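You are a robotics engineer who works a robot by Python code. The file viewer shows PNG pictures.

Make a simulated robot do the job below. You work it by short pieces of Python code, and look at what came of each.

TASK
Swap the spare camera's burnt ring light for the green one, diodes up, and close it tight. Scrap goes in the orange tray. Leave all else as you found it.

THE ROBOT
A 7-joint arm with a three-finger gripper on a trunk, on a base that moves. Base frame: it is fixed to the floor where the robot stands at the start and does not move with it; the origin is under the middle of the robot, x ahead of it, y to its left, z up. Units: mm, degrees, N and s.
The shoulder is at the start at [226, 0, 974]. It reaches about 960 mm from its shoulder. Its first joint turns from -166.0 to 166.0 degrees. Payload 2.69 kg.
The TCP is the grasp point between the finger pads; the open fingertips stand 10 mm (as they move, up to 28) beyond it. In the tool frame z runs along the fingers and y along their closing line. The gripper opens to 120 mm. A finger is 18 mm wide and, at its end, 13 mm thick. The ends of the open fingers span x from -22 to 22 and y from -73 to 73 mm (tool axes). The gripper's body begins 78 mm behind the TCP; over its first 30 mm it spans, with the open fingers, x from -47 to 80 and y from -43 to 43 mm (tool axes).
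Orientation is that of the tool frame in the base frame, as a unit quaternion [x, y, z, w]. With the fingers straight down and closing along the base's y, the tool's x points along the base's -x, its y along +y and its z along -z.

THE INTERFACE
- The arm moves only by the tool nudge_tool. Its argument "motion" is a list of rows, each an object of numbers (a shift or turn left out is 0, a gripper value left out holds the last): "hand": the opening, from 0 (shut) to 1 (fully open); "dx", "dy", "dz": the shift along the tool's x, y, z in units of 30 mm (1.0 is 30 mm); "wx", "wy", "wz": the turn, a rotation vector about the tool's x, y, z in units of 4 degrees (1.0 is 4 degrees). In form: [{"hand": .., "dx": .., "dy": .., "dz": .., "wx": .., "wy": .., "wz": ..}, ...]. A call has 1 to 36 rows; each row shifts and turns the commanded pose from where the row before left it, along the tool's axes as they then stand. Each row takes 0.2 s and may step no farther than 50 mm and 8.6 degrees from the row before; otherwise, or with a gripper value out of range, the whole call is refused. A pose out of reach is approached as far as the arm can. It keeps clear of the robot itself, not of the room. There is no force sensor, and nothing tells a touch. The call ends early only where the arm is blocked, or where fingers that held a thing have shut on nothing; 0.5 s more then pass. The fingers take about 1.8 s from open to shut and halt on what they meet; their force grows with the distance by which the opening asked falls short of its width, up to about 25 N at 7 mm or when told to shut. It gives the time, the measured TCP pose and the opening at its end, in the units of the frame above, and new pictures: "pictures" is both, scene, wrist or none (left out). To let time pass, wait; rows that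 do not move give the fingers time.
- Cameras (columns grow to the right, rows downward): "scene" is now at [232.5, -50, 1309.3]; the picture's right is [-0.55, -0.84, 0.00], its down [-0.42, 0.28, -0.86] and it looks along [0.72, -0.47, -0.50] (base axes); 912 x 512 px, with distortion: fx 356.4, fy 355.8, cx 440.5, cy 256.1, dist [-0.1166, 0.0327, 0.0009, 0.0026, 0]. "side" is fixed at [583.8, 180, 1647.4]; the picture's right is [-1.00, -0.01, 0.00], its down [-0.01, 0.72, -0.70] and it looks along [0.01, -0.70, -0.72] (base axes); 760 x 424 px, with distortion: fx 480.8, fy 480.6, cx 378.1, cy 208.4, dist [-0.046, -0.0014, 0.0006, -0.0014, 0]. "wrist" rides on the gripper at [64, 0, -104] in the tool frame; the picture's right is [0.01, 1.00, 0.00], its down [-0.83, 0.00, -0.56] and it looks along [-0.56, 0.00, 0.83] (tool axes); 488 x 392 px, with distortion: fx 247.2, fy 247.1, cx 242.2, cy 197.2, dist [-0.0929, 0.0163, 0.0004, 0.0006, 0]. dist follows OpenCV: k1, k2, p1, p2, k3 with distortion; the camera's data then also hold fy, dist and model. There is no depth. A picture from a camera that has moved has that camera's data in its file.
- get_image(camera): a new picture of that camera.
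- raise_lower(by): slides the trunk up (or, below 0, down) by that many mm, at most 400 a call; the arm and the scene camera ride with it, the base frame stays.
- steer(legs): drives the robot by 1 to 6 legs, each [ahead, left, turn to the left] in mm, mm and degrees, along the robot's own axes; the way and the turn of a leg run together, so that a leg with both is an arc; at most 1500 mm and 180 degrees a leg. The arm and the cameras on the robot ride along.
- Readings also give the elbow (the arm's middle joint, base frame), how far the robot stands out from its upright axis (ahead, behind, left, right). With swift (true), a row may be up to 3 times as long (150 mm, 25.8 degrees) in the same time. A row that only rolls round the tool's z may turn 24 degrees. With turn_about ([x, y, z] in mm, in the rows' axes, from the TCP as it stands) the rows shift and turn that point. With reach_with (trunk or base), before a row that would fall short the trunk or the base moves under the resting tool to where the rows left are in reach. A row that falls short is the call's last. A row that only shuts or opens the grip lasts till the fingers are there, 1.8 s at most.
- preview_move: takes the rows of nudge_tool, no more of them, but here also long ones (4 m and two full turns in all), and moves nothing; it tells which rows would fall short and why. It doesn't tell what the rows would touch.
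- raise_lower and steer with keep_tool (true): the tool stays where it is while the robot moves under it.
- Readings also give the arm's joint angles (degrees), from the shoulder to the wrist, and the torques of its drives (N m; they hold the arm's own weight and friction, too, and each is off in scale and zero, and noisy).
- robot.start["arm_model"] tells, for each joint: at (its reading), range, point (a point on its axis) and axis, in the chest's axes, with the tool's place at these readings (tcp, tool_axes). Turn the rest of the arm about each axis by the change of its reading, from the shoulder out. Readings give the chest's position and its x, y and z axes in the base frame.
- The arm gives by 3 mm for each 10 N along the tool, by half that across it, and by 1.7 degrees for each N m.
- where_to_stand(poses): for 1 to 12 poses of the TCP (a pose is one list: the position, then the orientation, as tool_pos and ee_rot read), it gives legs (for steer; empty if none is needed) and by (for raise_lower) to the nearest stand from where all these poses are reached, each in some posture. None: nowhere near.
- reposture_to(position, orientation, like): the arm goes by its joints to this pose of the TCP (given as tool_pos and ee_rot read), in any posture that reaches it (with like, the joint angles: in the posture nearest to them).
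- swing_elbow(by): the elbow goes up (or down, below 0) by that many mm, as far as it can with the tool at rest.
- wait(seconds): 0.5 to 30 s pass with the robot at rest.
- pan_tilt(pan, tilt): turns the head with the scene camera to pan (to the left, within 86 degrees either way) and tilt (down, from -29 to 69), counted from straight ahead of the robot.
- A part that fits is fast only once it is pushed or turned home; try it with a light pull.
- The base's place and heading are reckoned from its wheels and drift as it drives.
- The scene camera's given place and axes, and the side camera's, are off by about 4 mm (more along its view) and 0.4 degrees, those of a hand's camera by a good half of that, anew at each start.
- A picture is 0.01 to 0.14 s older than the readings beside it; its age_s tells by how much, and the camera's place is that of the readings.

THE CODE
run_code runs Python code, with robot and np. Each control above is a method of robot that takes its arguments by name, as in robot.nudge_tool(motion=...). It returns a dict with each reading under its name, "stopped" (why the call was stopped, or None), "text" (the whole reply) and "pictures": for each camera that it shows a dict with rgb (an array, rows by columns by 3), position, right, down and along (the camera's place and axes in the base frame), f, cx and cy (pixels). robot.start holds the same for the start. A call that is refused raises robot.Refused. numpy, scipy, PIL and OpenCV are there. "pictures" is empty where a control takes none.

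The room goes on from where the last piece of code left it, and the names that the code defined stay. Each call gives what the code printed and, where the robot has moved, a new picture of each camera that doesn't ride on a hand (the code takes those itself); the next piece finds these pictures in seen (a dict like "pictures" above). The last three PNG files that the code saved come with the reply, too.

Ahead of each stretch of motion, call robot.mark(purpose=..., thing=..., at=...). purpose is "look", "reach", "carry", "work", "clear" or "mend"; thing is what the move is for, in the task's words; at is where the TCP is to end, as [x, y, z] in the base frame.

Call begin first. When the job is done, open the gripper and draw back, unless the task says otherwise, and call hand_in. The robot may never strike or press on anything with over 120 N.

Request:
begin()

```text
The code runs in /workdir/runs/start0.
time: 0.0
tool_pos: [304.1, -291.5, 1135.7]
ee_rot: [0.001, 1.0, 0.0, -0.001]
opening: 120.0
joint angles: [5.3, 123.7, 46.1, 104.0, 41.4, 115.2, 45.3]
joint torques: [0.2, 11.52, -6.15, -5.32, -0.11, 0.03, 0.02]
elbow: [510.1, -54.2, 1195.3]
trunk travel left (down, up): [-551.0, 63.0]
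robot x, y, heading: [0.8, 2.2, 0.0]
stands out: [586.0, 306.0, 306.0, 373.0]
chest position: [126.1, 0.0, 974.8]
chest axes: [[1.0, 0.0, 0.0], [0.0, 1.0, 0.0], [0.0, 0.0, 1.0]]
head pan, tilt: [-33.1, 30.2]
at 0 s; pictures: scene, side
```

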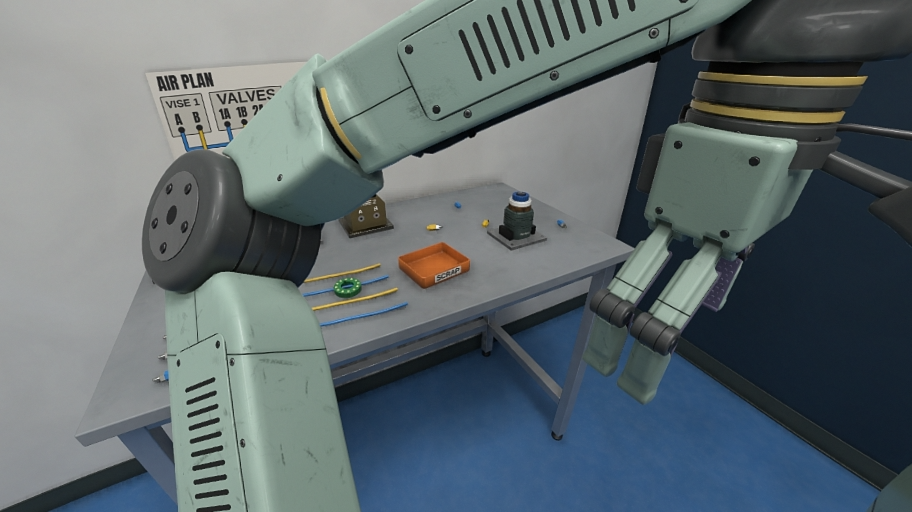

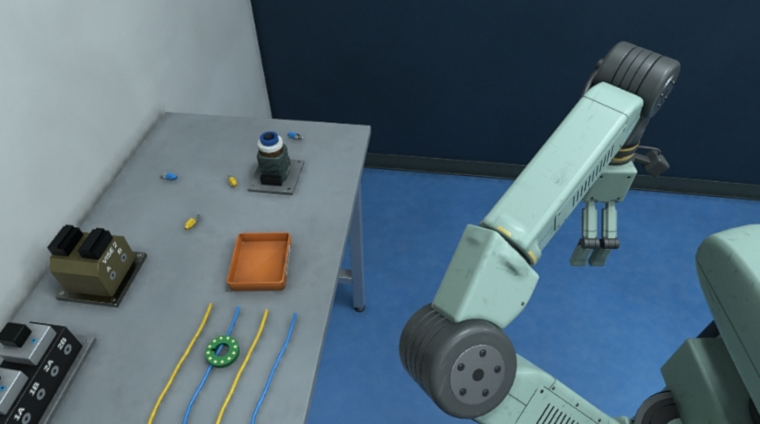

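```python
import cv2, json
from PIL import Image
print(robot.start.keys())
print(robot.start['text'])
print(robot.start['arm_model'])
P0=robot.start['pictures']
for k,v in P0.items(): print(k,{a:b for a,b in v.items() if a!='rgb'})
def crop(p,box,s,name):
    im=Image.fromarray(p['rgb'] if isinstance(p,dict) else p).crop(box)
    im=im.resize((int(im.width*s),int(im.height*s)),Image.BICUBIC); im.save(name)
crop(P0['scene'],(470,175,580,260),9,'a.png')
crop(P0['side'],(220,115,330,205),9,'b.png')
crop(P0['side'],(170,220,320,380),6,'c.png')
```

```text
dict_keys(['stopped', 'text', 'time', 'tool_pos', 'ee_rot', 'opening', 'joint angles', 'joint torques', 'elbow', 'trunk travel left (down, up)', 'robot x, y, heading', 'stands out', 'chest position', 'chest axes', 'head pan, tilt', 'pictures', 'arm_model'])
time: 0.0
tool_pos: [304.1, -291.5, 1135.7]
ee_rot: [0.001, 1.0, 0.0, -0.001]
opening: 120.0
joint angles: [5.3, 123.7, 46.1, 104.0, 41.4, 115.2, 45.3]
joint torques: [0.2, 11.52, -6.15, -5.32, -0.11, 0.03, 0.02]
elbow: [510.1, -54.2, 1195.3]
trunk travel left (down, up): [-551.0, 63.0]
robot x, y, heading: [0.8, 2.2, 0.0]
stands out: [586.0, 306.0, 306.0, 373.0]
chest position: [126.1, 0.0, 974.8]
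chest axes: [[1.0, 0.0, 0.0], [0.0, 1.0, 0.0], [0.0, 0.0, 1.0]]
head pan, tilt: [-33.1, 30.2]
{'at': [5.33, 123.74, 46.1, 103.99, 41.44, 115.16, 45.3], 'range': [[-164.0, 164.0], [-66.0, 124.0], [-147.0, 147.0], [2.0, 147.0], [-164.0, 164.0], [-115.0, 115.0], [-172.0, 172.0]], 'point': [[100.0, 0.0, 100.0], [100.0, 0.0, 0.0], [189.4, -8.3, 60.0], [382.2, -51.8, 220.3], [333.3, -134.3, 293.2], [177.3, -291.7, 397.3], [177.3, -291.7, 327.3]], 'axis': [[0.0, 0.0, -1.0], [-0.0928, -0.9957, 0.0], [0.828, -0.0772, 0.5554], [0.3341, -0.7276, -0.5992], [-0.6371, -0.6428, 0.4253], [0.7101, -0.7041, -0.0003], [-0.0003, 0.0001, -1.0]], 'slides': [False, False, False, False, False, False, False], 'tcp': [177.3, -291.7, 161.9], 'tool_axes': [[-1.0, 0.001, 0.0003], [0.001, 1.0, 0.0001], [-0.0003, 0.0001, -1.0]]}
scene {'position': array([ 232.5,  -50. , 1309.3]), 'right': array([-0.5465, -0.8374,  0.    ]), 'down': array([-0.4218,  0.2753, -0.8639]), 'along': array([ 0.7235, -0.4721, -0.5037]), 'f': 356.4, 'cx': 440.5, 'cy': 256.1, 'fy': 355.8, 'dist': array([-0.1166,  0.0327,  0.0009,  0.0026,  0.    ]), 'model': 'radial', 'age_s': 0.095}
wrist {'position': array([ 239.4, -292.1, 1239.4]), 'right': array([-4.5e-03,  1.0e+00, -2.0e-04]), 'down': array([0.8303, 0.0039, 0.5574]), 'along': array([ 0.5574,  0.0024, -0.8303]), 'f': 247.2, 'cx': 242.2, 'cy': 197.2, 'fy': 247.1, 'dist': array([-0.0929,  0.0163,  0.0004,  0.0006,  0.    ]), 'model': 'radial', 'age_s': 0.099}
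side {'position': array([ 583.8,  180. , 1647.4]), 'right': array([-0.9999, -0.0142,  0.    ]), 'down': array([-0.0102,  0.7153, -0.6988]), 'along': array([ 0.0099, -0.6987, -0.7154]), 'f': 480.8, 'cx': 378.1, 'cy': 208.4, 'fy': 480.6, 'dist': array([-0.046 , -0.0014,  0.0006, -0.0014,  0.    ]), 'model': 'radial', 'age_s': 0.119}
at 0 s; pictures: a.png, b.png, c.png
```

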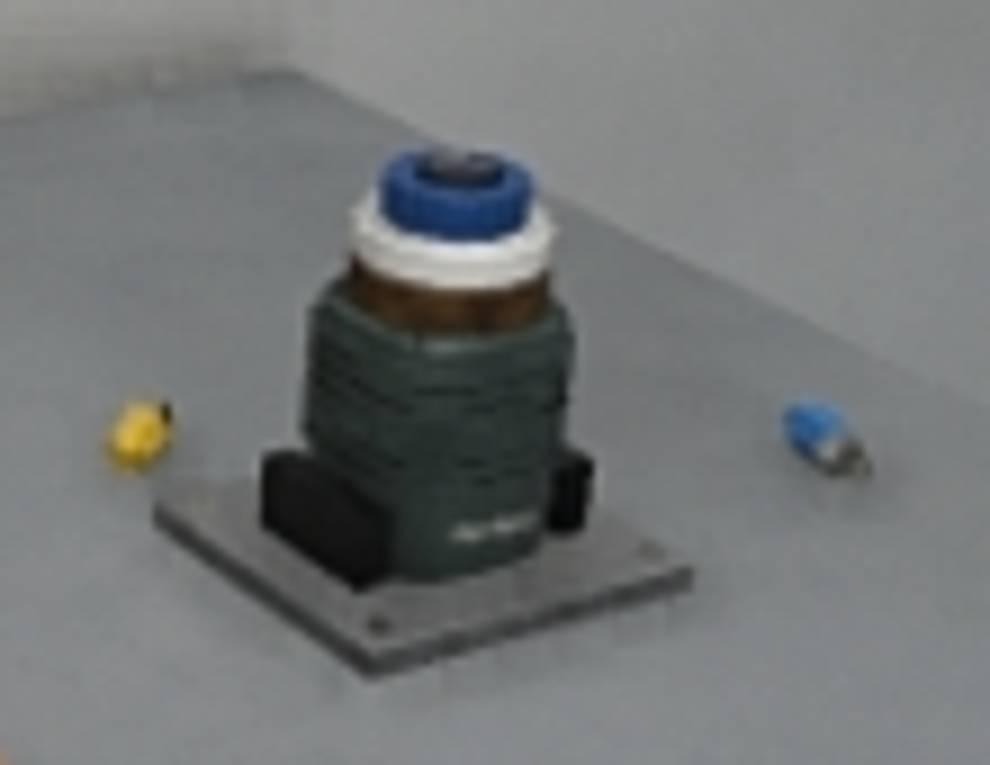

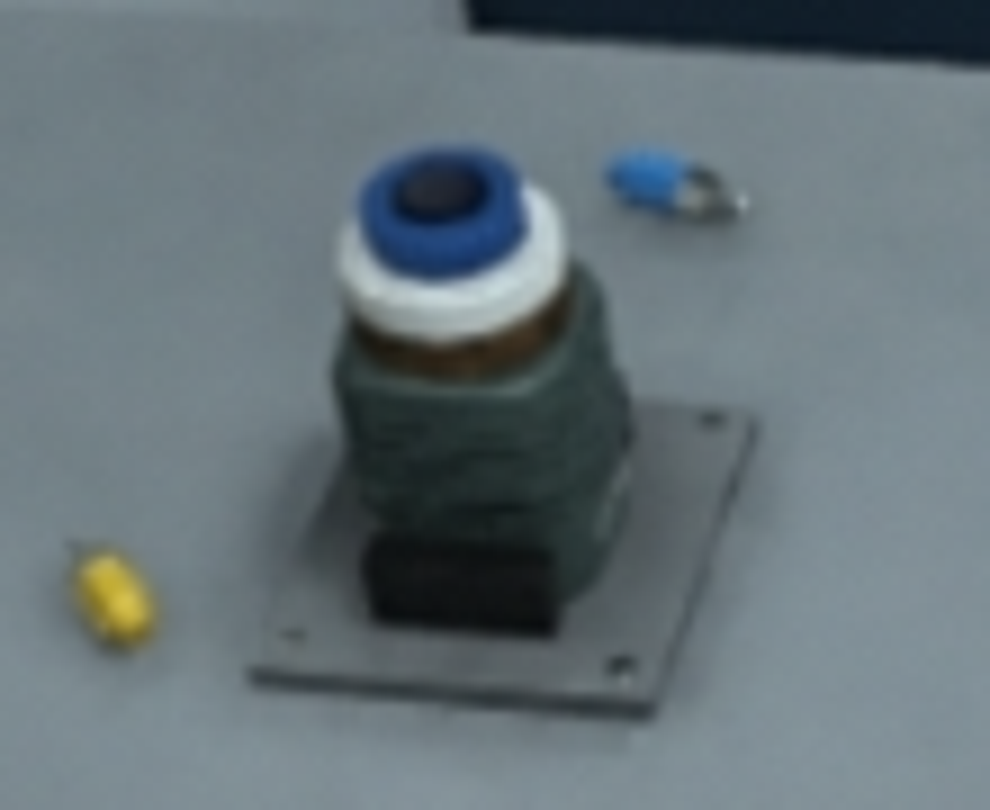

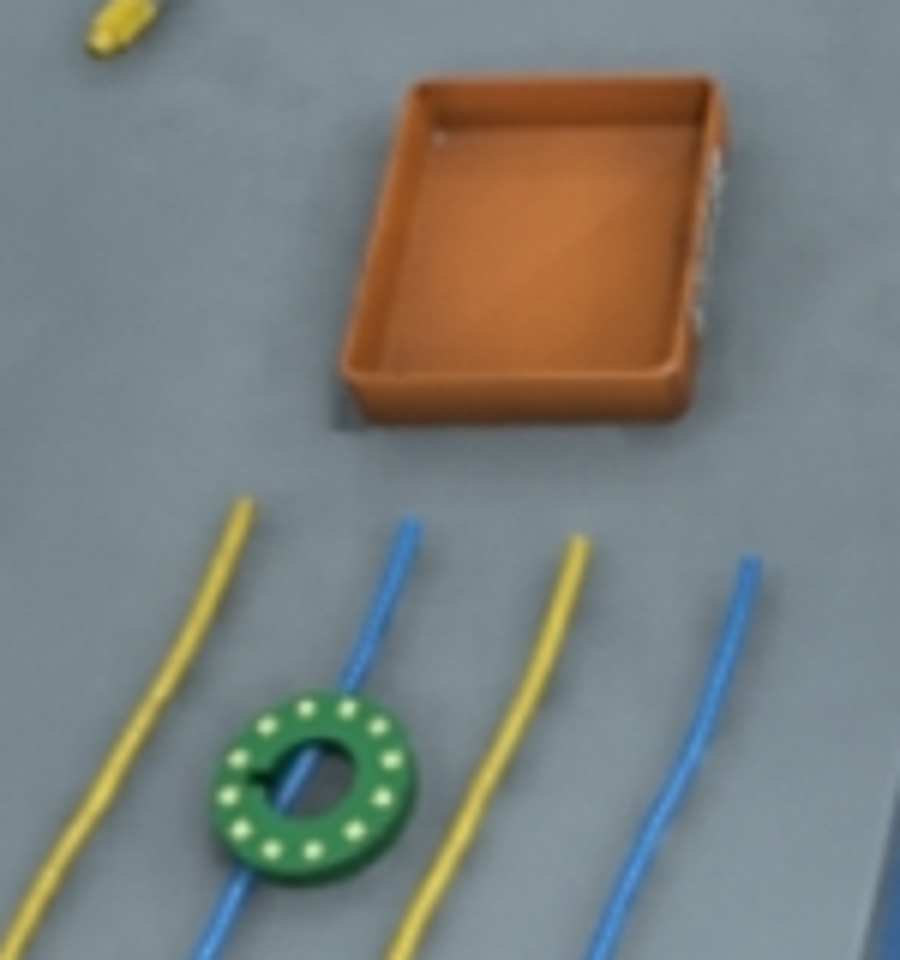

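```python
from scipy.spatial.transform import Rotation as Rot
np.set_printoptions(precision=1,suppress=True)
def K(p): return np.array([[p['f'],0,p['cx']],[0,p.get('fy',p['f']),p['cy']],[0,0,1.]])
def Rc(p):
    M=np.array([p['right'],p['down'],p['along']],float); u,s,vt=np.linalg.svd(M); return u@vt
def ray(p,uv):
    n=cv2.undistortPointsIter(np.array([[uv]],float),K(p),np.array(p['dist'],float),None,None,(3,50,1e-9))[0,0]
    d=Rc(p).T@np.array([n[0],n[1],1]); return np.array(p['position'],float),d/np.linalg.norm(d)
def proj(p,X):
    X=np.atleast_2d(np.array(X,float)); Y=(X-p['position'])@Rc(p).T
    return cv2.projectPoints(Y,np.zeros(3),np.zeros(3),K(p),np.array(p['dist'],float))[0][:,0]
def onz(p,uv,z):
    o,d=ray(p,uv); return o+d*(z-o[2])/d[2]
def tri(*obs):
    A=np.zeros((3,3));b=np.zeros(3);rs=[ray(*o) for o in obs]
    for o,d in rs:
        M=np.eye(3)-np.outer(d,d);A+=M;b+=M@o
    X=np.linalg.solve(A,b)
    return X,np.array([np.linalg.norm(np.cross(X-o,d)) for o,d in rs])
def cu(box,s,u,v): return (box[0]+(u+.5)/s-.5,box[1]+(v+.5)/s-.5)
sc,sd=P0['scene'],P0['side']
A=lambda u,v:(sc,cu((470,175),9,u,v)); B=lambda u,v:(sd,cu((220,115),9,u,v)); C=lambda u,v:(sd,cu((170,220),6,u,v))
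print('lens',tri(A(460,163),B(440,188)))
print('nut top',tri(A(458,175),B(442,198)))
print('plate near',tri(A(372,660),B(655,703)))
print('plate l',tri(A(153,503),B(250,668)))
print('plate r',tri(A(692,567),B(760,413)))
print('screw',tri(A(378,624),B(622,665)))
print('table corner',tri((sc,(503,182)),(sd,(164,112))))
print('green',tri((sc,(347.5,285.5)),C(310,779)))
crop(sc,(295,235,485,335),6,'a.png')
crop(sc,(325,270,370,305),22,'b.png')
crop(P0['wrist'],(0,0,488,392),2,'c.png')
```

```text
lens (array([ 841.6, -688.6,  993.5]), array([3.1, 3.1]))
nut top (array([ 841.7, -688.8,  990. ]), array([2.9, 2.9]))
plate near (array([ 794.9, -627.8,  873. ]), array([2.2, 2.2]))
plate l (array([ 901.8, -636.4,  875.9]), array([2., 2.]))
plate r (array([ 780.9, -742.2,  876. ]), array([3., 3.]))
screw (array([ 804.3, -638.2,  877. ]), array([2.4, 2.4]))
table corner (array([1217.3, -977. ,  862.1]), array([6.4, 6.4]))
green (array([ 865.5, -224.5,  872.2]), array([1.1, 1.1]))
at 0 s; pictures: a.png, b.png, c.png
```

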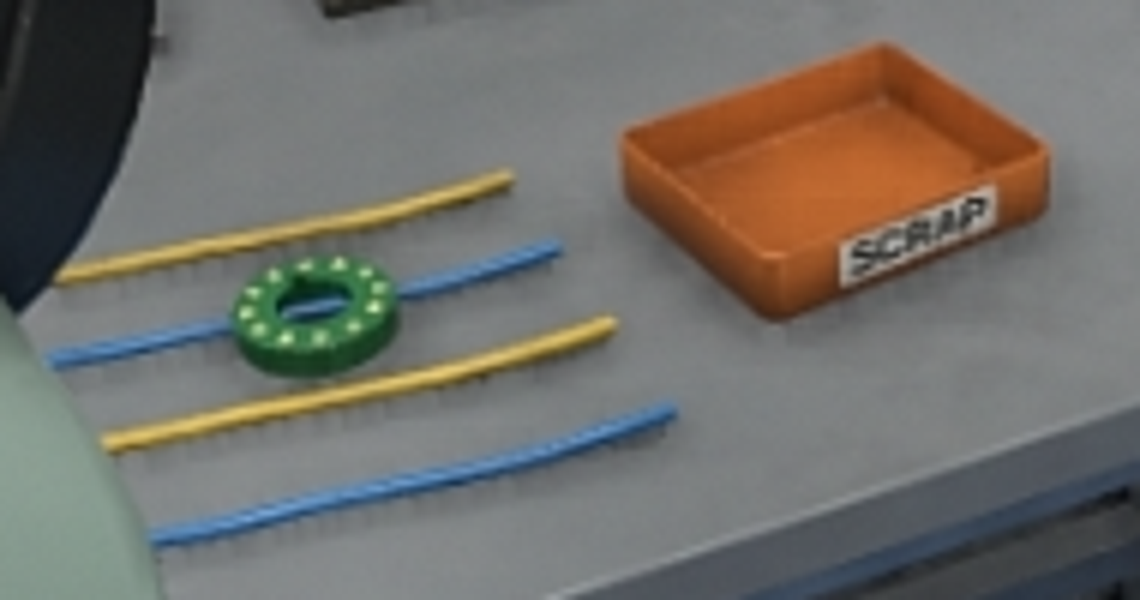

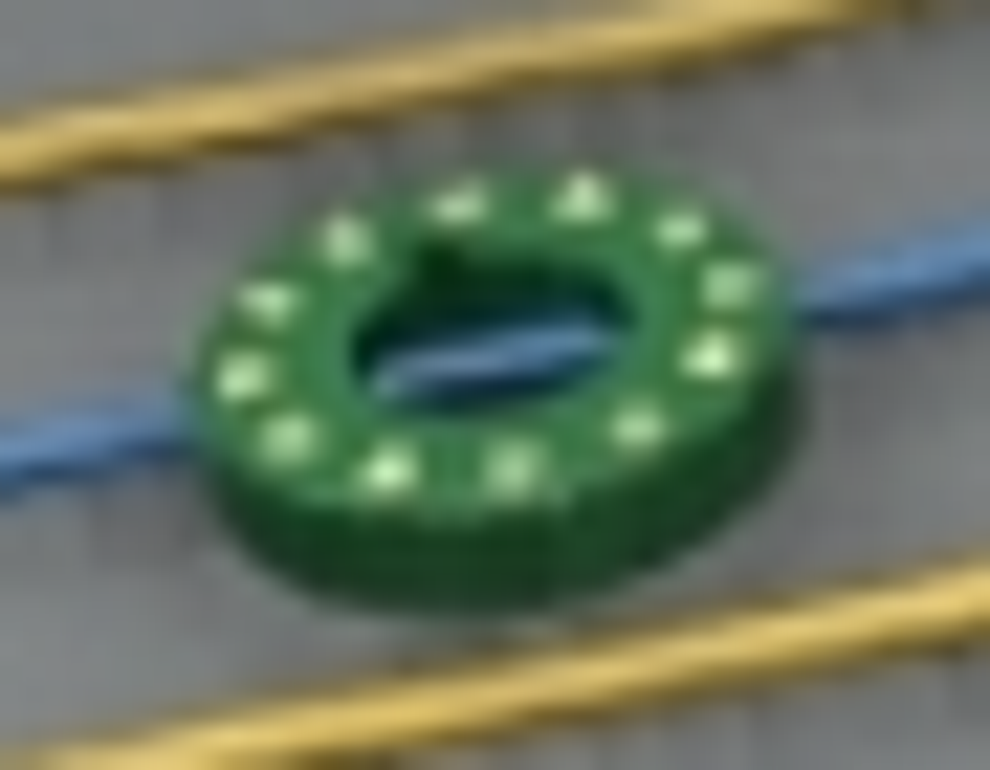

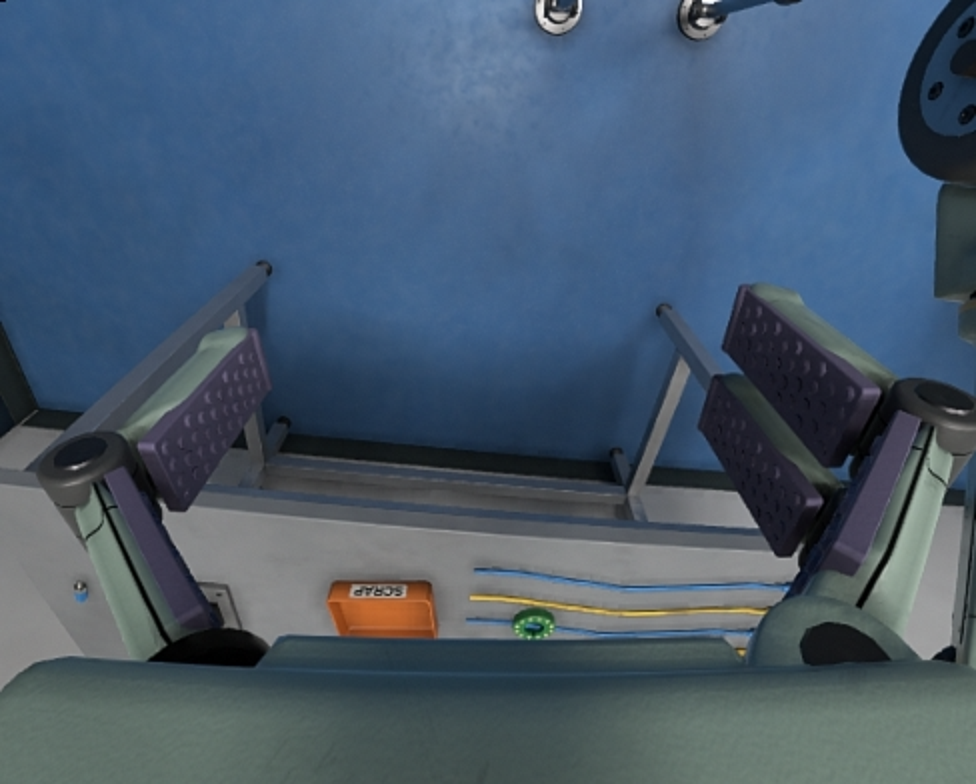

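```python
wr=P0['wrist']
A2=lambda u,v:(sc,cu((295,235),6,u,v)); G=lambda u,v:(sc,cu((325,270),22,u,v)); W=lambda u,v:(wr,cu((0,0),2,u,v))
print('y1',tri(A2(512,178),C(247,500)))
print('b1',tri(A2(560,246),C(411,520)),tri(A2(560,246),C(411,520),W(466,620)))
print('y2',tri(A2(616,322),C(581,537)),tri(A2(616,322),C(581,537),W(470,597)))
print('b2',tri(A2(676,410),C(752,556)),tri(A2(676,410),C(752,556),W(475,571)))
print('tray',tri(A2(620,138),C(345,374)),tri(A2(772,256),C(688,372)),tri(A2(1048,146),C(717,77)),tri(A2(884,43),C(413,79)))
gs=[(345,238),(456,203),(582,197),(680,228),(728,285),(712,357),(637,427),(515,467),(388,470),(288,437),(241,378),(267,300)]
cs=[(228,795),(238,758),(267,725),(306,708),(347,708),(378,726),(392,759),(383,797),(355,830),(313,850),(272,849),(240,829)]
D=np.array([tri(G(*g),C(*c))[0] for g,c in zip(gs,cs)]);print(D)
c=D.mean(0);print(c,np.linalg.svd(D-c)[2][2]*100,np.linalg.norm(D-c,axis=1))
for uv in [(370,126),(307,420)]: print(onz(sd,uv,860))
for uv in [(633,248),(76,436)]: print(onz(sc,uv,860))
q=[0,1,0,0]
print(robot.where_to_stand(poses=[[842,-689,1080]+q,[842,-689,960]+q,[865,-224,870]+q,[830,-420,900]+q])['text'])
```

```text
y1 (array([ 909.2, -321.3,  870.9]), array([0.9, 0.9]))
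b1 (array([ 855.6, -316. ,  870. ]), array([0.5, 0.5])) (array([ 855.7, -316. ,  868.3]), array([1.1, 1.5, 2.3]))
y2 (array([ 800.9, -311.3,  869.5]), array([0.4, 0.4])) (array([ 800.1, -310.2,  869.2]), array([0.7, 1.6, 2.3]))
b2 (array([ 746.5, -306. ,  868. ]), array([0.6, 0.6])) (array([ 745. , -303.9,  869.4]), array([0.8, 2. , 2.3]))
tray (array([ 881. , -355.9,  891.8]), array([0.7, 0.7])) (array([ 770. , -357. ,  897.1]), array([1.1, 1.1])) (array([ 778.8, -483.2,  896. ]), array([1.4, 1.4])) (array([ 885.2, -480. ,  894.7]), array([0.1, 0.1]))
[[ 886.6 -216.3  876.8]
 [ 886.6 -228.   876.7]
 [ 880.8 -239.1  876.7]
 [ 870.7 -245.4  876.2]
 [ 858.4 -245.6  876.3]
 [ 847.8 -239.8  876.3]
 [ 841.5 -229.5  875.7]
 [ 841.4 -217.2  875.9]
 [ 847.1 -206.5  876.2]
 [ 858.  -200.2  875.9]
 [ 869.7 -199.8  876.2]
 [ 880.4 -205.9  876.6]]
[ 864.1 -222.8  876.3] [   1.8   -0.3 -100. ] [23.4 23.1 23.3 23.6 23.5 23.5 23.6 23.4 23.5 23.3 23.7 23.5]
[ 621.5 -906.2  860. ]
[ 702.3 -110.8  860. ]
[ 632.  -928.1  860. ]
[737.2 243.5 860. ]
legs: [[300.0, -375.0, 0.0]]
by: 0.0
at 0 s; pictures: scene, side
```

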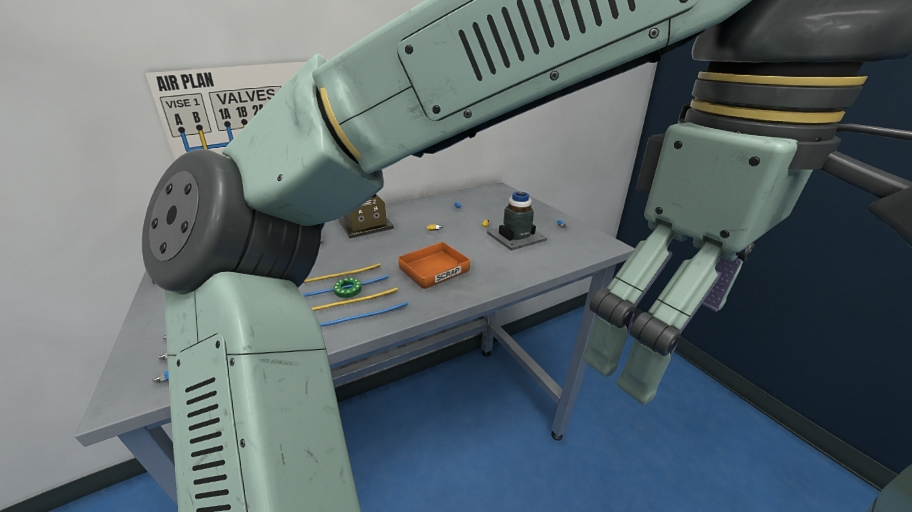

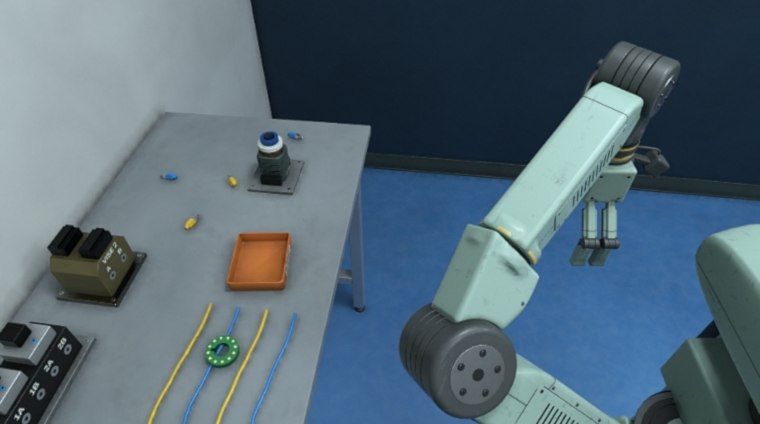

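```python
def Rdown(yaw): return Rot.from_euler('z',yaw,degrees=True)*Rot.from_quat([0,1,0,0])
pts=[[842,-689,1070],[842,-689,960],[865,-224,880],[865,-224,1000],[830,-420,900],[830,-420,1050],[740,-570,880]]
for b in [(200,-450),(230,-460),(250,-450),(250,-480),(280,-430),(200,-500)]:
    ps=[[p[0]-b[0],p[1]-b[1],p[2]]+[0,1,0,0] for p in pts]
    print(b,robot.where_to_stand(poses=ps)['text'].replace('\n',' '))
for uv in [(279,8),(350,8),(132,134),(331,155)]: print(onz(wr,uv,0))
for uv in [(400,172),(740,197)]: print('wall',onz(sd,uv,0))
for uv in [(192,222),(232,181),(169,177),(294,135)]: print('fit',onz(sd,uv,870))
```

```text
(200, -450) legs: [] by: 0.0
(230, -460) legs: [] by: 0.0
(250, -450) legs: [] by: 0.0
(250, -480) legs: [] by: 0.0
(280, -430) legs: [] by: 0.0
(200, -500) legs: [] by: 0.0
[ 126.1 -140.8    0. ]
[115.5 157.4   0. ]
[ 672.8 -871.1    0. ]
[790.  197.4   0. ]
wall [  497.  -1694.1     0. ]
wall [-1226.6 -1537.1     0. ]
fit [1005.4 -531.5  870. ]
fit [ 946.8 -666.5  870. ]
fit [1104.9 -679.2  870. ]
fit [ 822.3 -849.5  870. ]
at 0 s; pictures: scene, side
```

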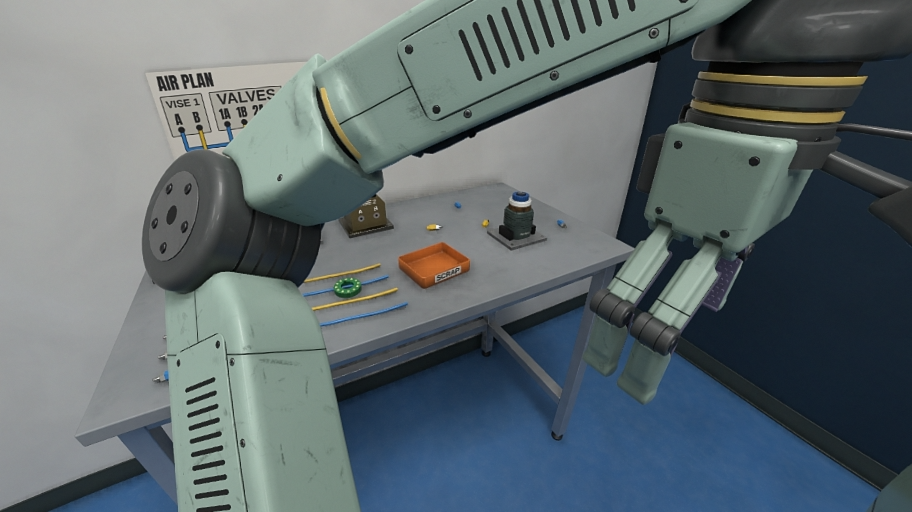

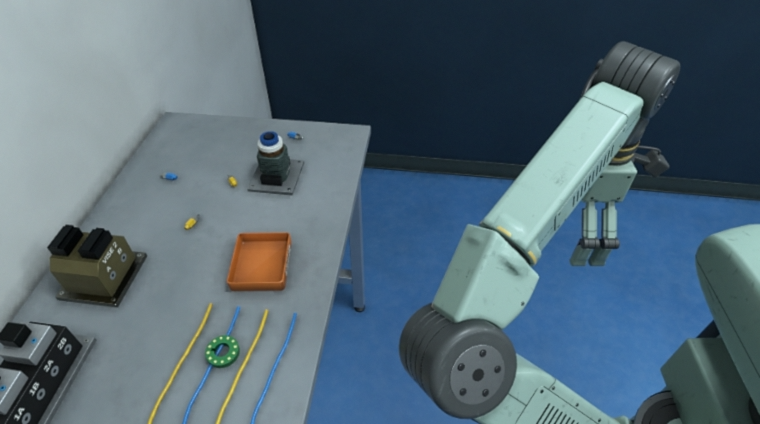

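```python
robot.mark(purpose='reach',thing="spare camera's retaining nut",at=[534,-731,1136])
r=robot.steer(legs=[[230,-440,0]]);print(r['text'])
S=r
sc1=r['pictures']['scene']; w1=robot.get_image(camera='wrist')['pictures']['wrist']
u,v=proj(sc1,[842,-689,940])[0];print(u,v)
bx=(int(u-70),int(v-60),int(u+70),int(v+70));print(bx)
crop(sc1,bx,8,'a.png');crop(w1,(0,0,488,392),2,'b.png')
```

```text
time: 3.8
tool_pos: [535.6, -731.6, 1134.8]
ee_rot: [0.002, 1.0, 0.001, 0.0]
opening: 120.0
joint angles: [5.3, 123.7, 46.1, 104.0, 41.4, 115.2, 45.3]
joint torques: [-0.28, 11.51, -6.5, -5.47, -0.13, 0.01, 0.02]
elbow: [738.2, -495.7, 1194.0]
trunk travel left (down, up): [-551.0, 63.0]
robot x, y, heading: [233.1, -437.4, -0.4]
stands out: [586.0, 306.0, 306.0, 374.0]
chest position: [358.6, -438.6, 972.2]
chest axes: [[1.0, -0.0049, -0.0001], [0.0049, 1.0, 0.0005], [0.0001, -0.0005, 1.0]]
head pan, tilt: [-33.1, 30.2]
414.59440741123797 323.51501811737467
(344, 263, 484, 393)
at 4 s; pictures: scene, side, a.png, b.png
```

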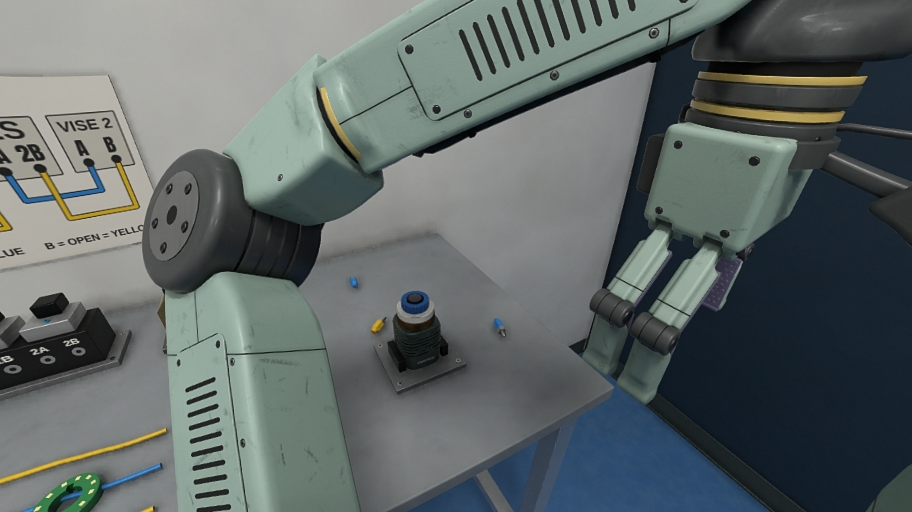

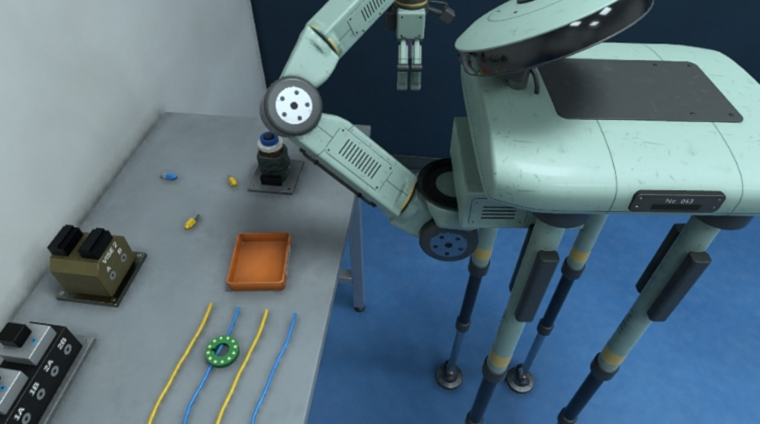

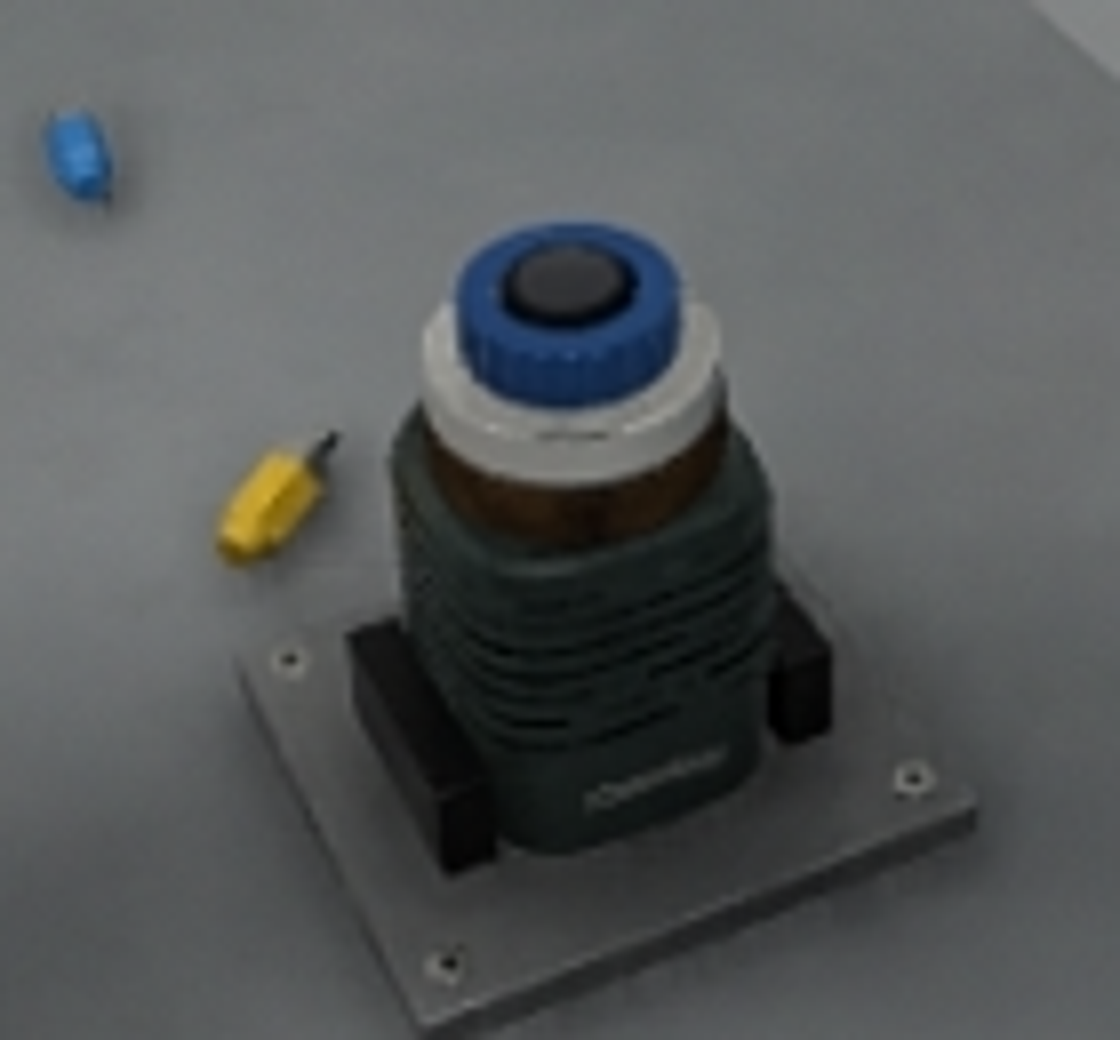

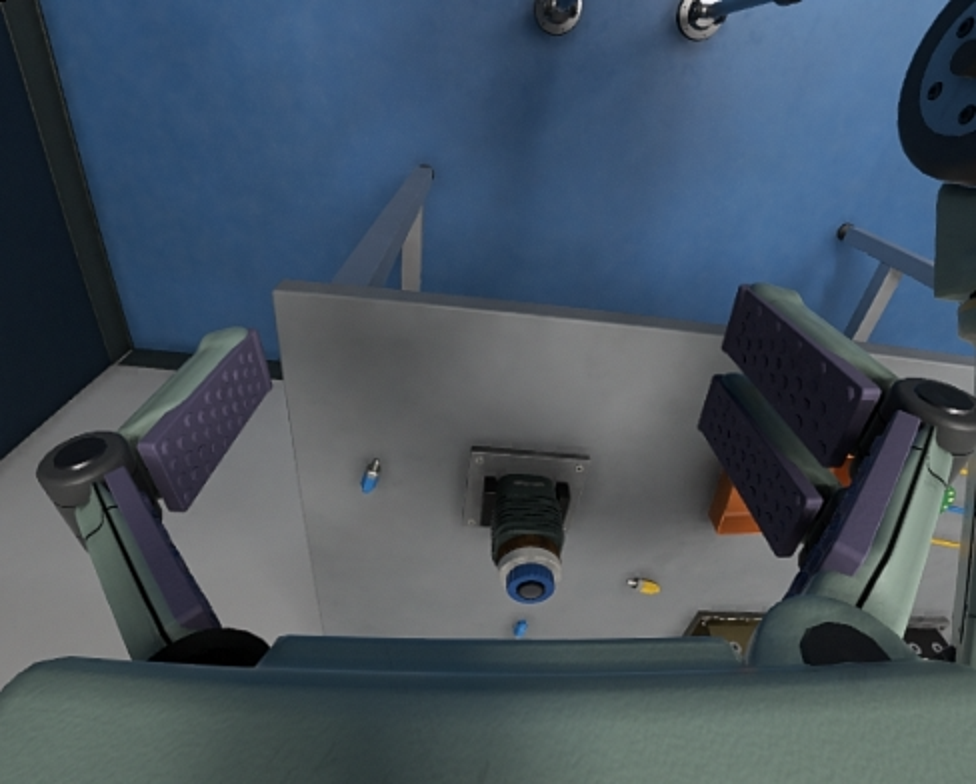

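```python
A=lambda u,v:(sc1,cu((344,263),8,u,v)); W=lambda u,v:(w1,cu((0,0),2,u,v))
print('lens',tri(A(570,280),W(530,591)),tri(A(570,280),B(440,188)),tri(A(570,280),W(530,591),B(440,188)))
print('screw',tri(A(447,964),W(581,468)),tri(A(447,964),B(622,665)))
print('screw',tri(A(913,778),W(479,460)),tri(A(913,778),B(712,418)))
def circ(c,r,n=72):
    t=np.linspace(0,2*np.pi,n,endpoint=False); return np.c_[c[0]+r*np.cos(t),c[1]+r*np.sin(t),np.full(n,c[2])]
def over(p,box,s,name,sets,gain=1):
    im=np.array(Image.fromarray(p['rgb']).crop(box).resize((int((box[2]-box[0])*s),int((box[3]-box[1])*s)),Image.BICUBIC))
    im=(255*(im/255.)**(1/gain)).astype(np.uint8)
    cols=[(255,0,0),(0,255,0),(255,255,0),(0,255,255),(255,0,255),(255,128,0),(255,255,255)]
    for i,X in enumerate(sets):
        for u,v in proj(p,X): cv2.circle(im,(int(round((u-box[0]+.5)*s-.5)),int(round((v-box[1]+.5)*s-.5))),1,cols[i%7],-1)
    Image.fromarray(im).save(name)
c=tri(A(570,280),W(530,591),B(440,188))[0]
x,y,z=c
over(sc1,(380,280,450,350),14,'a.png',[circ([x,y,z],12),circ([x,y,z-3],21),circ([x,y,z-17],21),circ([x,y,z-17],28),circ([x,y,z-29],28),circ([x,y,z-43],28)],1.5)
def pose(): return np.array(S['tool_pos'],float),Rot.from_quat(S['ee_rot'])
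def rows_path(p0,R0,path):
    rows=[];p,R=np.array(p0,float),R0
    for q,Q,h in path:
        d=R.inv().apply(np.array(q)-p)/30; w=(R.inv()*Q).as_rotvec(degrees=True)/4
        row=dict(dx=d[0],dy=d[1],dz=d[2],wx=w[0],wy=w[1],wz=w[2]); row={k:float(round(v,5)) for k,v in row.items() if abs(v)>1e-5}
        if h is not None: row['hand']=float(h)
        rows.append(row or {'dz':0.0});p,R=np.array(q,float),Q
    return rows
p,R=pose()
path=[(p+(np.array([x,y,1050])-p)*t,Rdown(-110*t),None) for t in np.linspace(0,1,15)[1:]]
print(robot.preview_move(motion=rows_path(p,R,path))['text'])
```

```text
lens (array([ 844.4, -693. ,  986.1]), array([1., 1.])) (array([ 844.4, -692.9,  987. ]), array([0.3, 0.3])) (array([ 844.3, -693. ,  986.3]), array([0.9, 1.1, 0.2]))
screw (array([ 802. , -636.3,  875.1]), array([0.1, 0.1])) (array([ 804.6, -637.5,  873.3]), array([1., 1.]))
screw (array([ 791.2, -737.2,  875.8]), array([0.6, 0.6])) (array([ 795.1, -740. ,  871.9]), array([0.2, 0.2]))
would fall short: row 12, 13, 14 (row 12: joint 6, 7 at its end (1 is at the shoulder); short by 19.0 mm and 7.0 degrees; another posture of the arm reaches the last pose; with reach_with the robot looks for a place from which the rows are in reach)
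at 4 s; pictures: scene, side, a.png
```

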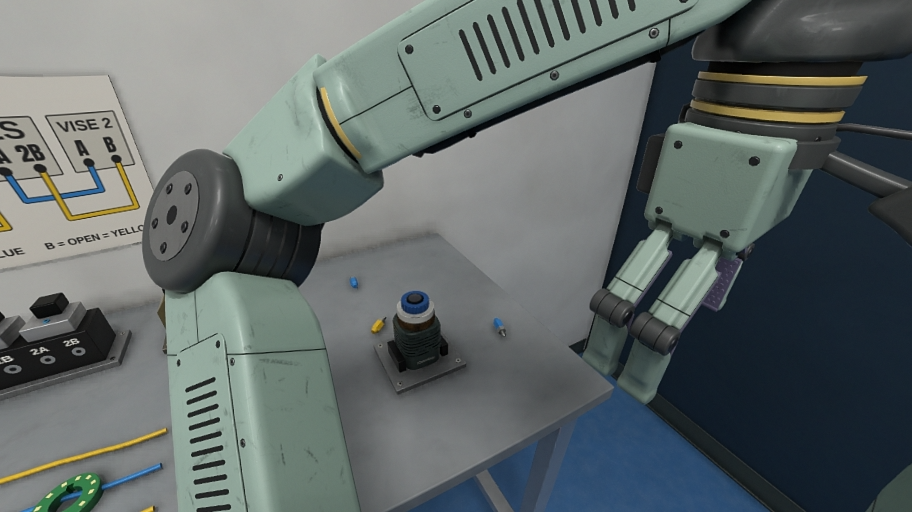

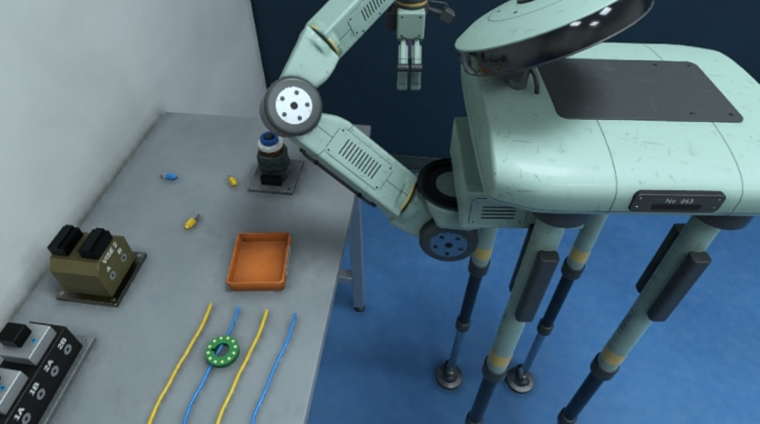

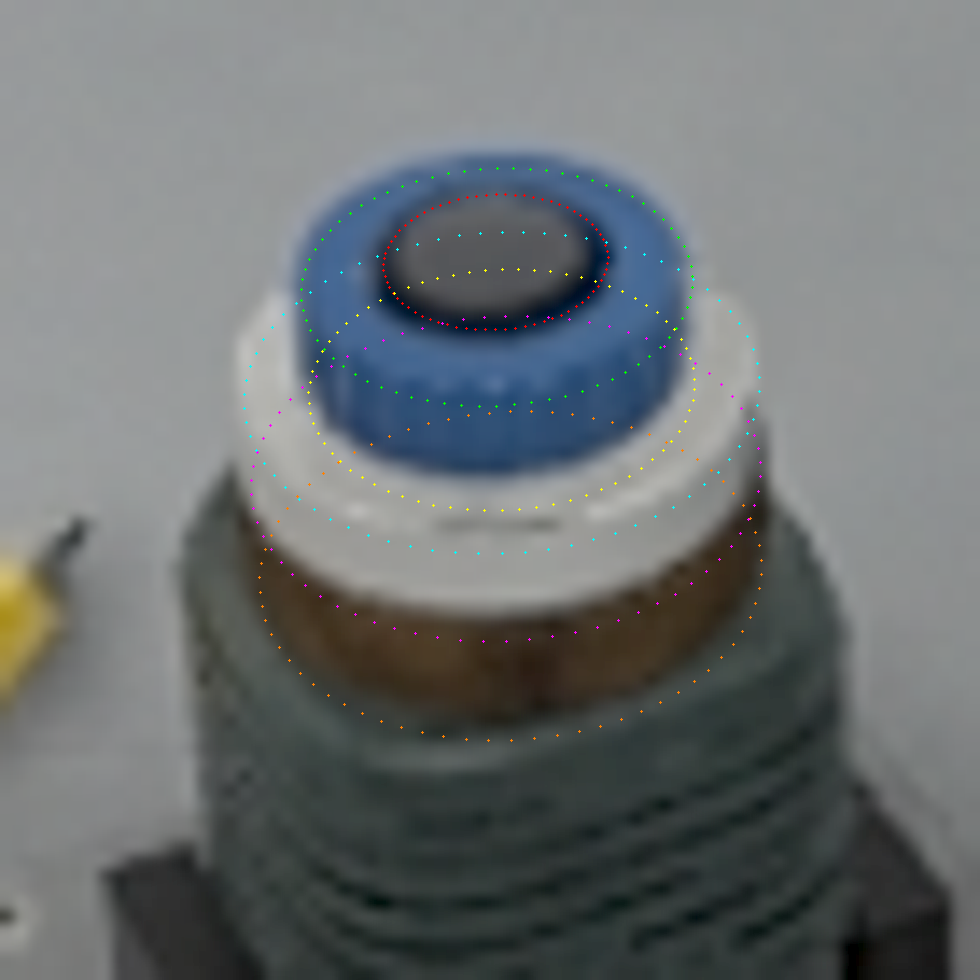

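```python
def yaw_of(R):
    xa=R.apply([-1,0,0]); return np.degrees(np.arctan2(xa[1],xa[0]))
CMD=dict(p=pose()[0],yaw=0.0,R=pose()[1])
LOG=[]
def send(path,pics='wrist',preview=False):
    """path: list of (pos,yaw,hand_mm or None)"""
    global S
    pp=[(q,Rdown(yw),None if h is None else h/120) for q,yw,h in path]
    rows=rows_path(CMD['p'],CMD['R'],pp)
    if preview:
        t=robot.preview_move(motion=rows)['text'];print(len(rows),t);return t
    r=robot.nudge_tool(motion=rows,**({'pictures':pics} if pics else {}));S=r
    CMD.update(p=np.array(path[-1][0],float),yaw=path[-1][1],R=Rdown(path[-1][1]))
    p,R=pose()
    print('t',r['time'],'stop',r['stopped'],'pos',p,'err',p-CMD['p'],'rot err',(R*CMD['R'].inv()).as_rotvec(degrees=True).round(2).tolist(),'open',r['opening'],'\n  q',r['joint angles'],'tau',r['joint torques'])
    if r['stopped'] or 'short' in r['text']: print(r['text'])
    LOG.append((dict(CMD),r))
    return r
def ease(n):
    t=np.arange(1,n+1)/n
    return 0.5*t+0.5*(3*t*t-2*t**3)
def plan(pts,yaw=None,hand=None,v=40,rad=30,yspan=(0,1),hat=0.0):
    P=[CMD['p']]+[np.array(q,float) for q in pts]; yaw=CMD['yaw'] if yaw is None else yaw
    D=[P[0]]
    for a,b,c in zip(P,P[1:],P[2:]):
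        r1=min(rad,np.linalg.norm(a-b)/2);r2=min(rad,np.linalg.norm(c-b)/2)
        s=b+(a-b)/np.linalg.norm(a-b)*r1;e=b+(c-b)/np.linalg.norm(c-b)*r2
        D+=[(1-t)**2*s+2*t*(1-t)*b+t*t*e for t in np.linspace(0,1,12)]
    D=np.array(D+[P[-1]]);L=np.r_[0,np.cumsum(np.linalg.norm(np.diff(D,axis=0),axis=1)+1e-9)]
    for n in range(1,200):
        s=ease(n);Q=np.array([np.interp(s*L[-1],L,D[:,k]) for k in range(3)]).T
        Y=CMD['yaw']+(yaw-CMD['yaw'])*np.clip((np.arange(1,n+1)/n-yspan[0])/(yspan[1]-yspan[0]),0,1)
        if np.linalg.norm(np.diff(np.r_[[P[0]],Q],axis=0),axis=1).max()<=v and np.abs(np.diff(np.r_[CMD['yaw'],Y])).max()<=8.4: break
    return [(Q[i],Y[i],hand if (hand is not None and (i+1)/n>hat) else None) for i in range(n)]
CAM=np.array([844.3,-693.0])
pa=plan([[*CAM,1042]],yaw=-75,hand=60)
t=send(pa,preview=True)
```

```text
11 every row is in reach
at 4 s; pictures: scene, side
```

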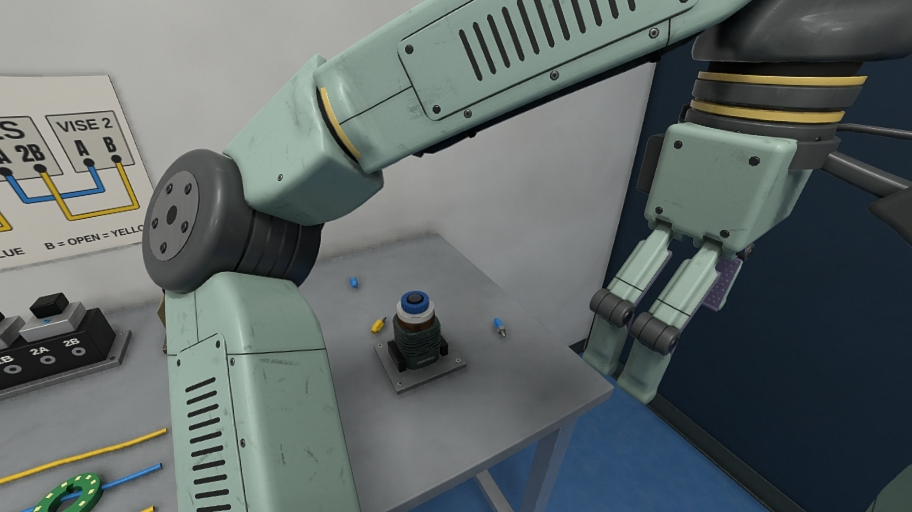

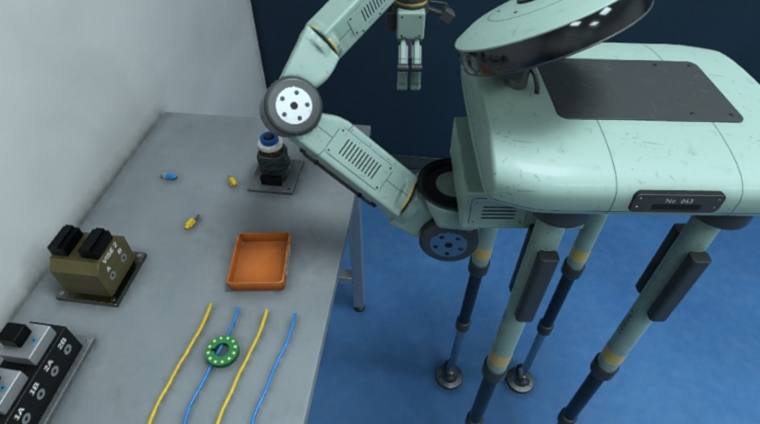

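```python
robot.mark(purpose='reach',thing="spare camera's retaining nut",at=[*CAM,1000])
r=send(pa);w2=r['pictures']['wrist']
def showw(w,name='a.png',gain=1.2): over(w,(0,0,488,392),2.5,name,[],gain)
showw(w2);print(r['text'])
```

```text
t 6.5 stop None pos [ 846.2 -691.9 1042.2] err [1.9 1.1 0.2] rot err [-0.04, 0.32, -0.14] open 59.5 
  q [-16.6, 110.0, 62.4, 91.3, 66.7, 115.3, 169.9] tau [-0.38, 17.94, -9.57, -1.94, 0.14, -0.05, -0.04]
time: 6.5
tool_pos: [846.2, -691.9, 1042.2]
ee_rot: [0.61, 0.793, -0.002, -0.002]
opening: 59.5
joint angles: [-16.6, 110.0, 62.4, 91.3, 66.7, 115.3, 169.9]
joint torques: [-0.38, 17.94, -9.57, -1.94, 0.14, -0.05, -0.04]
elbow: [788.8, -376.8, 1112.7]
joints allow a turn about the tool's z of: [0.0, -350.0]
trunk travel left (down, up): [-551.0, 63.0]
robot x, y, heading: [232.9, -437.0, -0.4]
stands out: [667.0, 306.0, 306.0, 306.0]
chest position: [358.0, -438.9, 972.7]
chest axes: [[1.0, -0.0049, 0.0001], [0.0049, 1.0, 0.0], [-0.0001, 0.0, 1.0]]
head pan, tilt: [-33.1, 30.2]
at 6 s; pictures: scene, side, a.png
```

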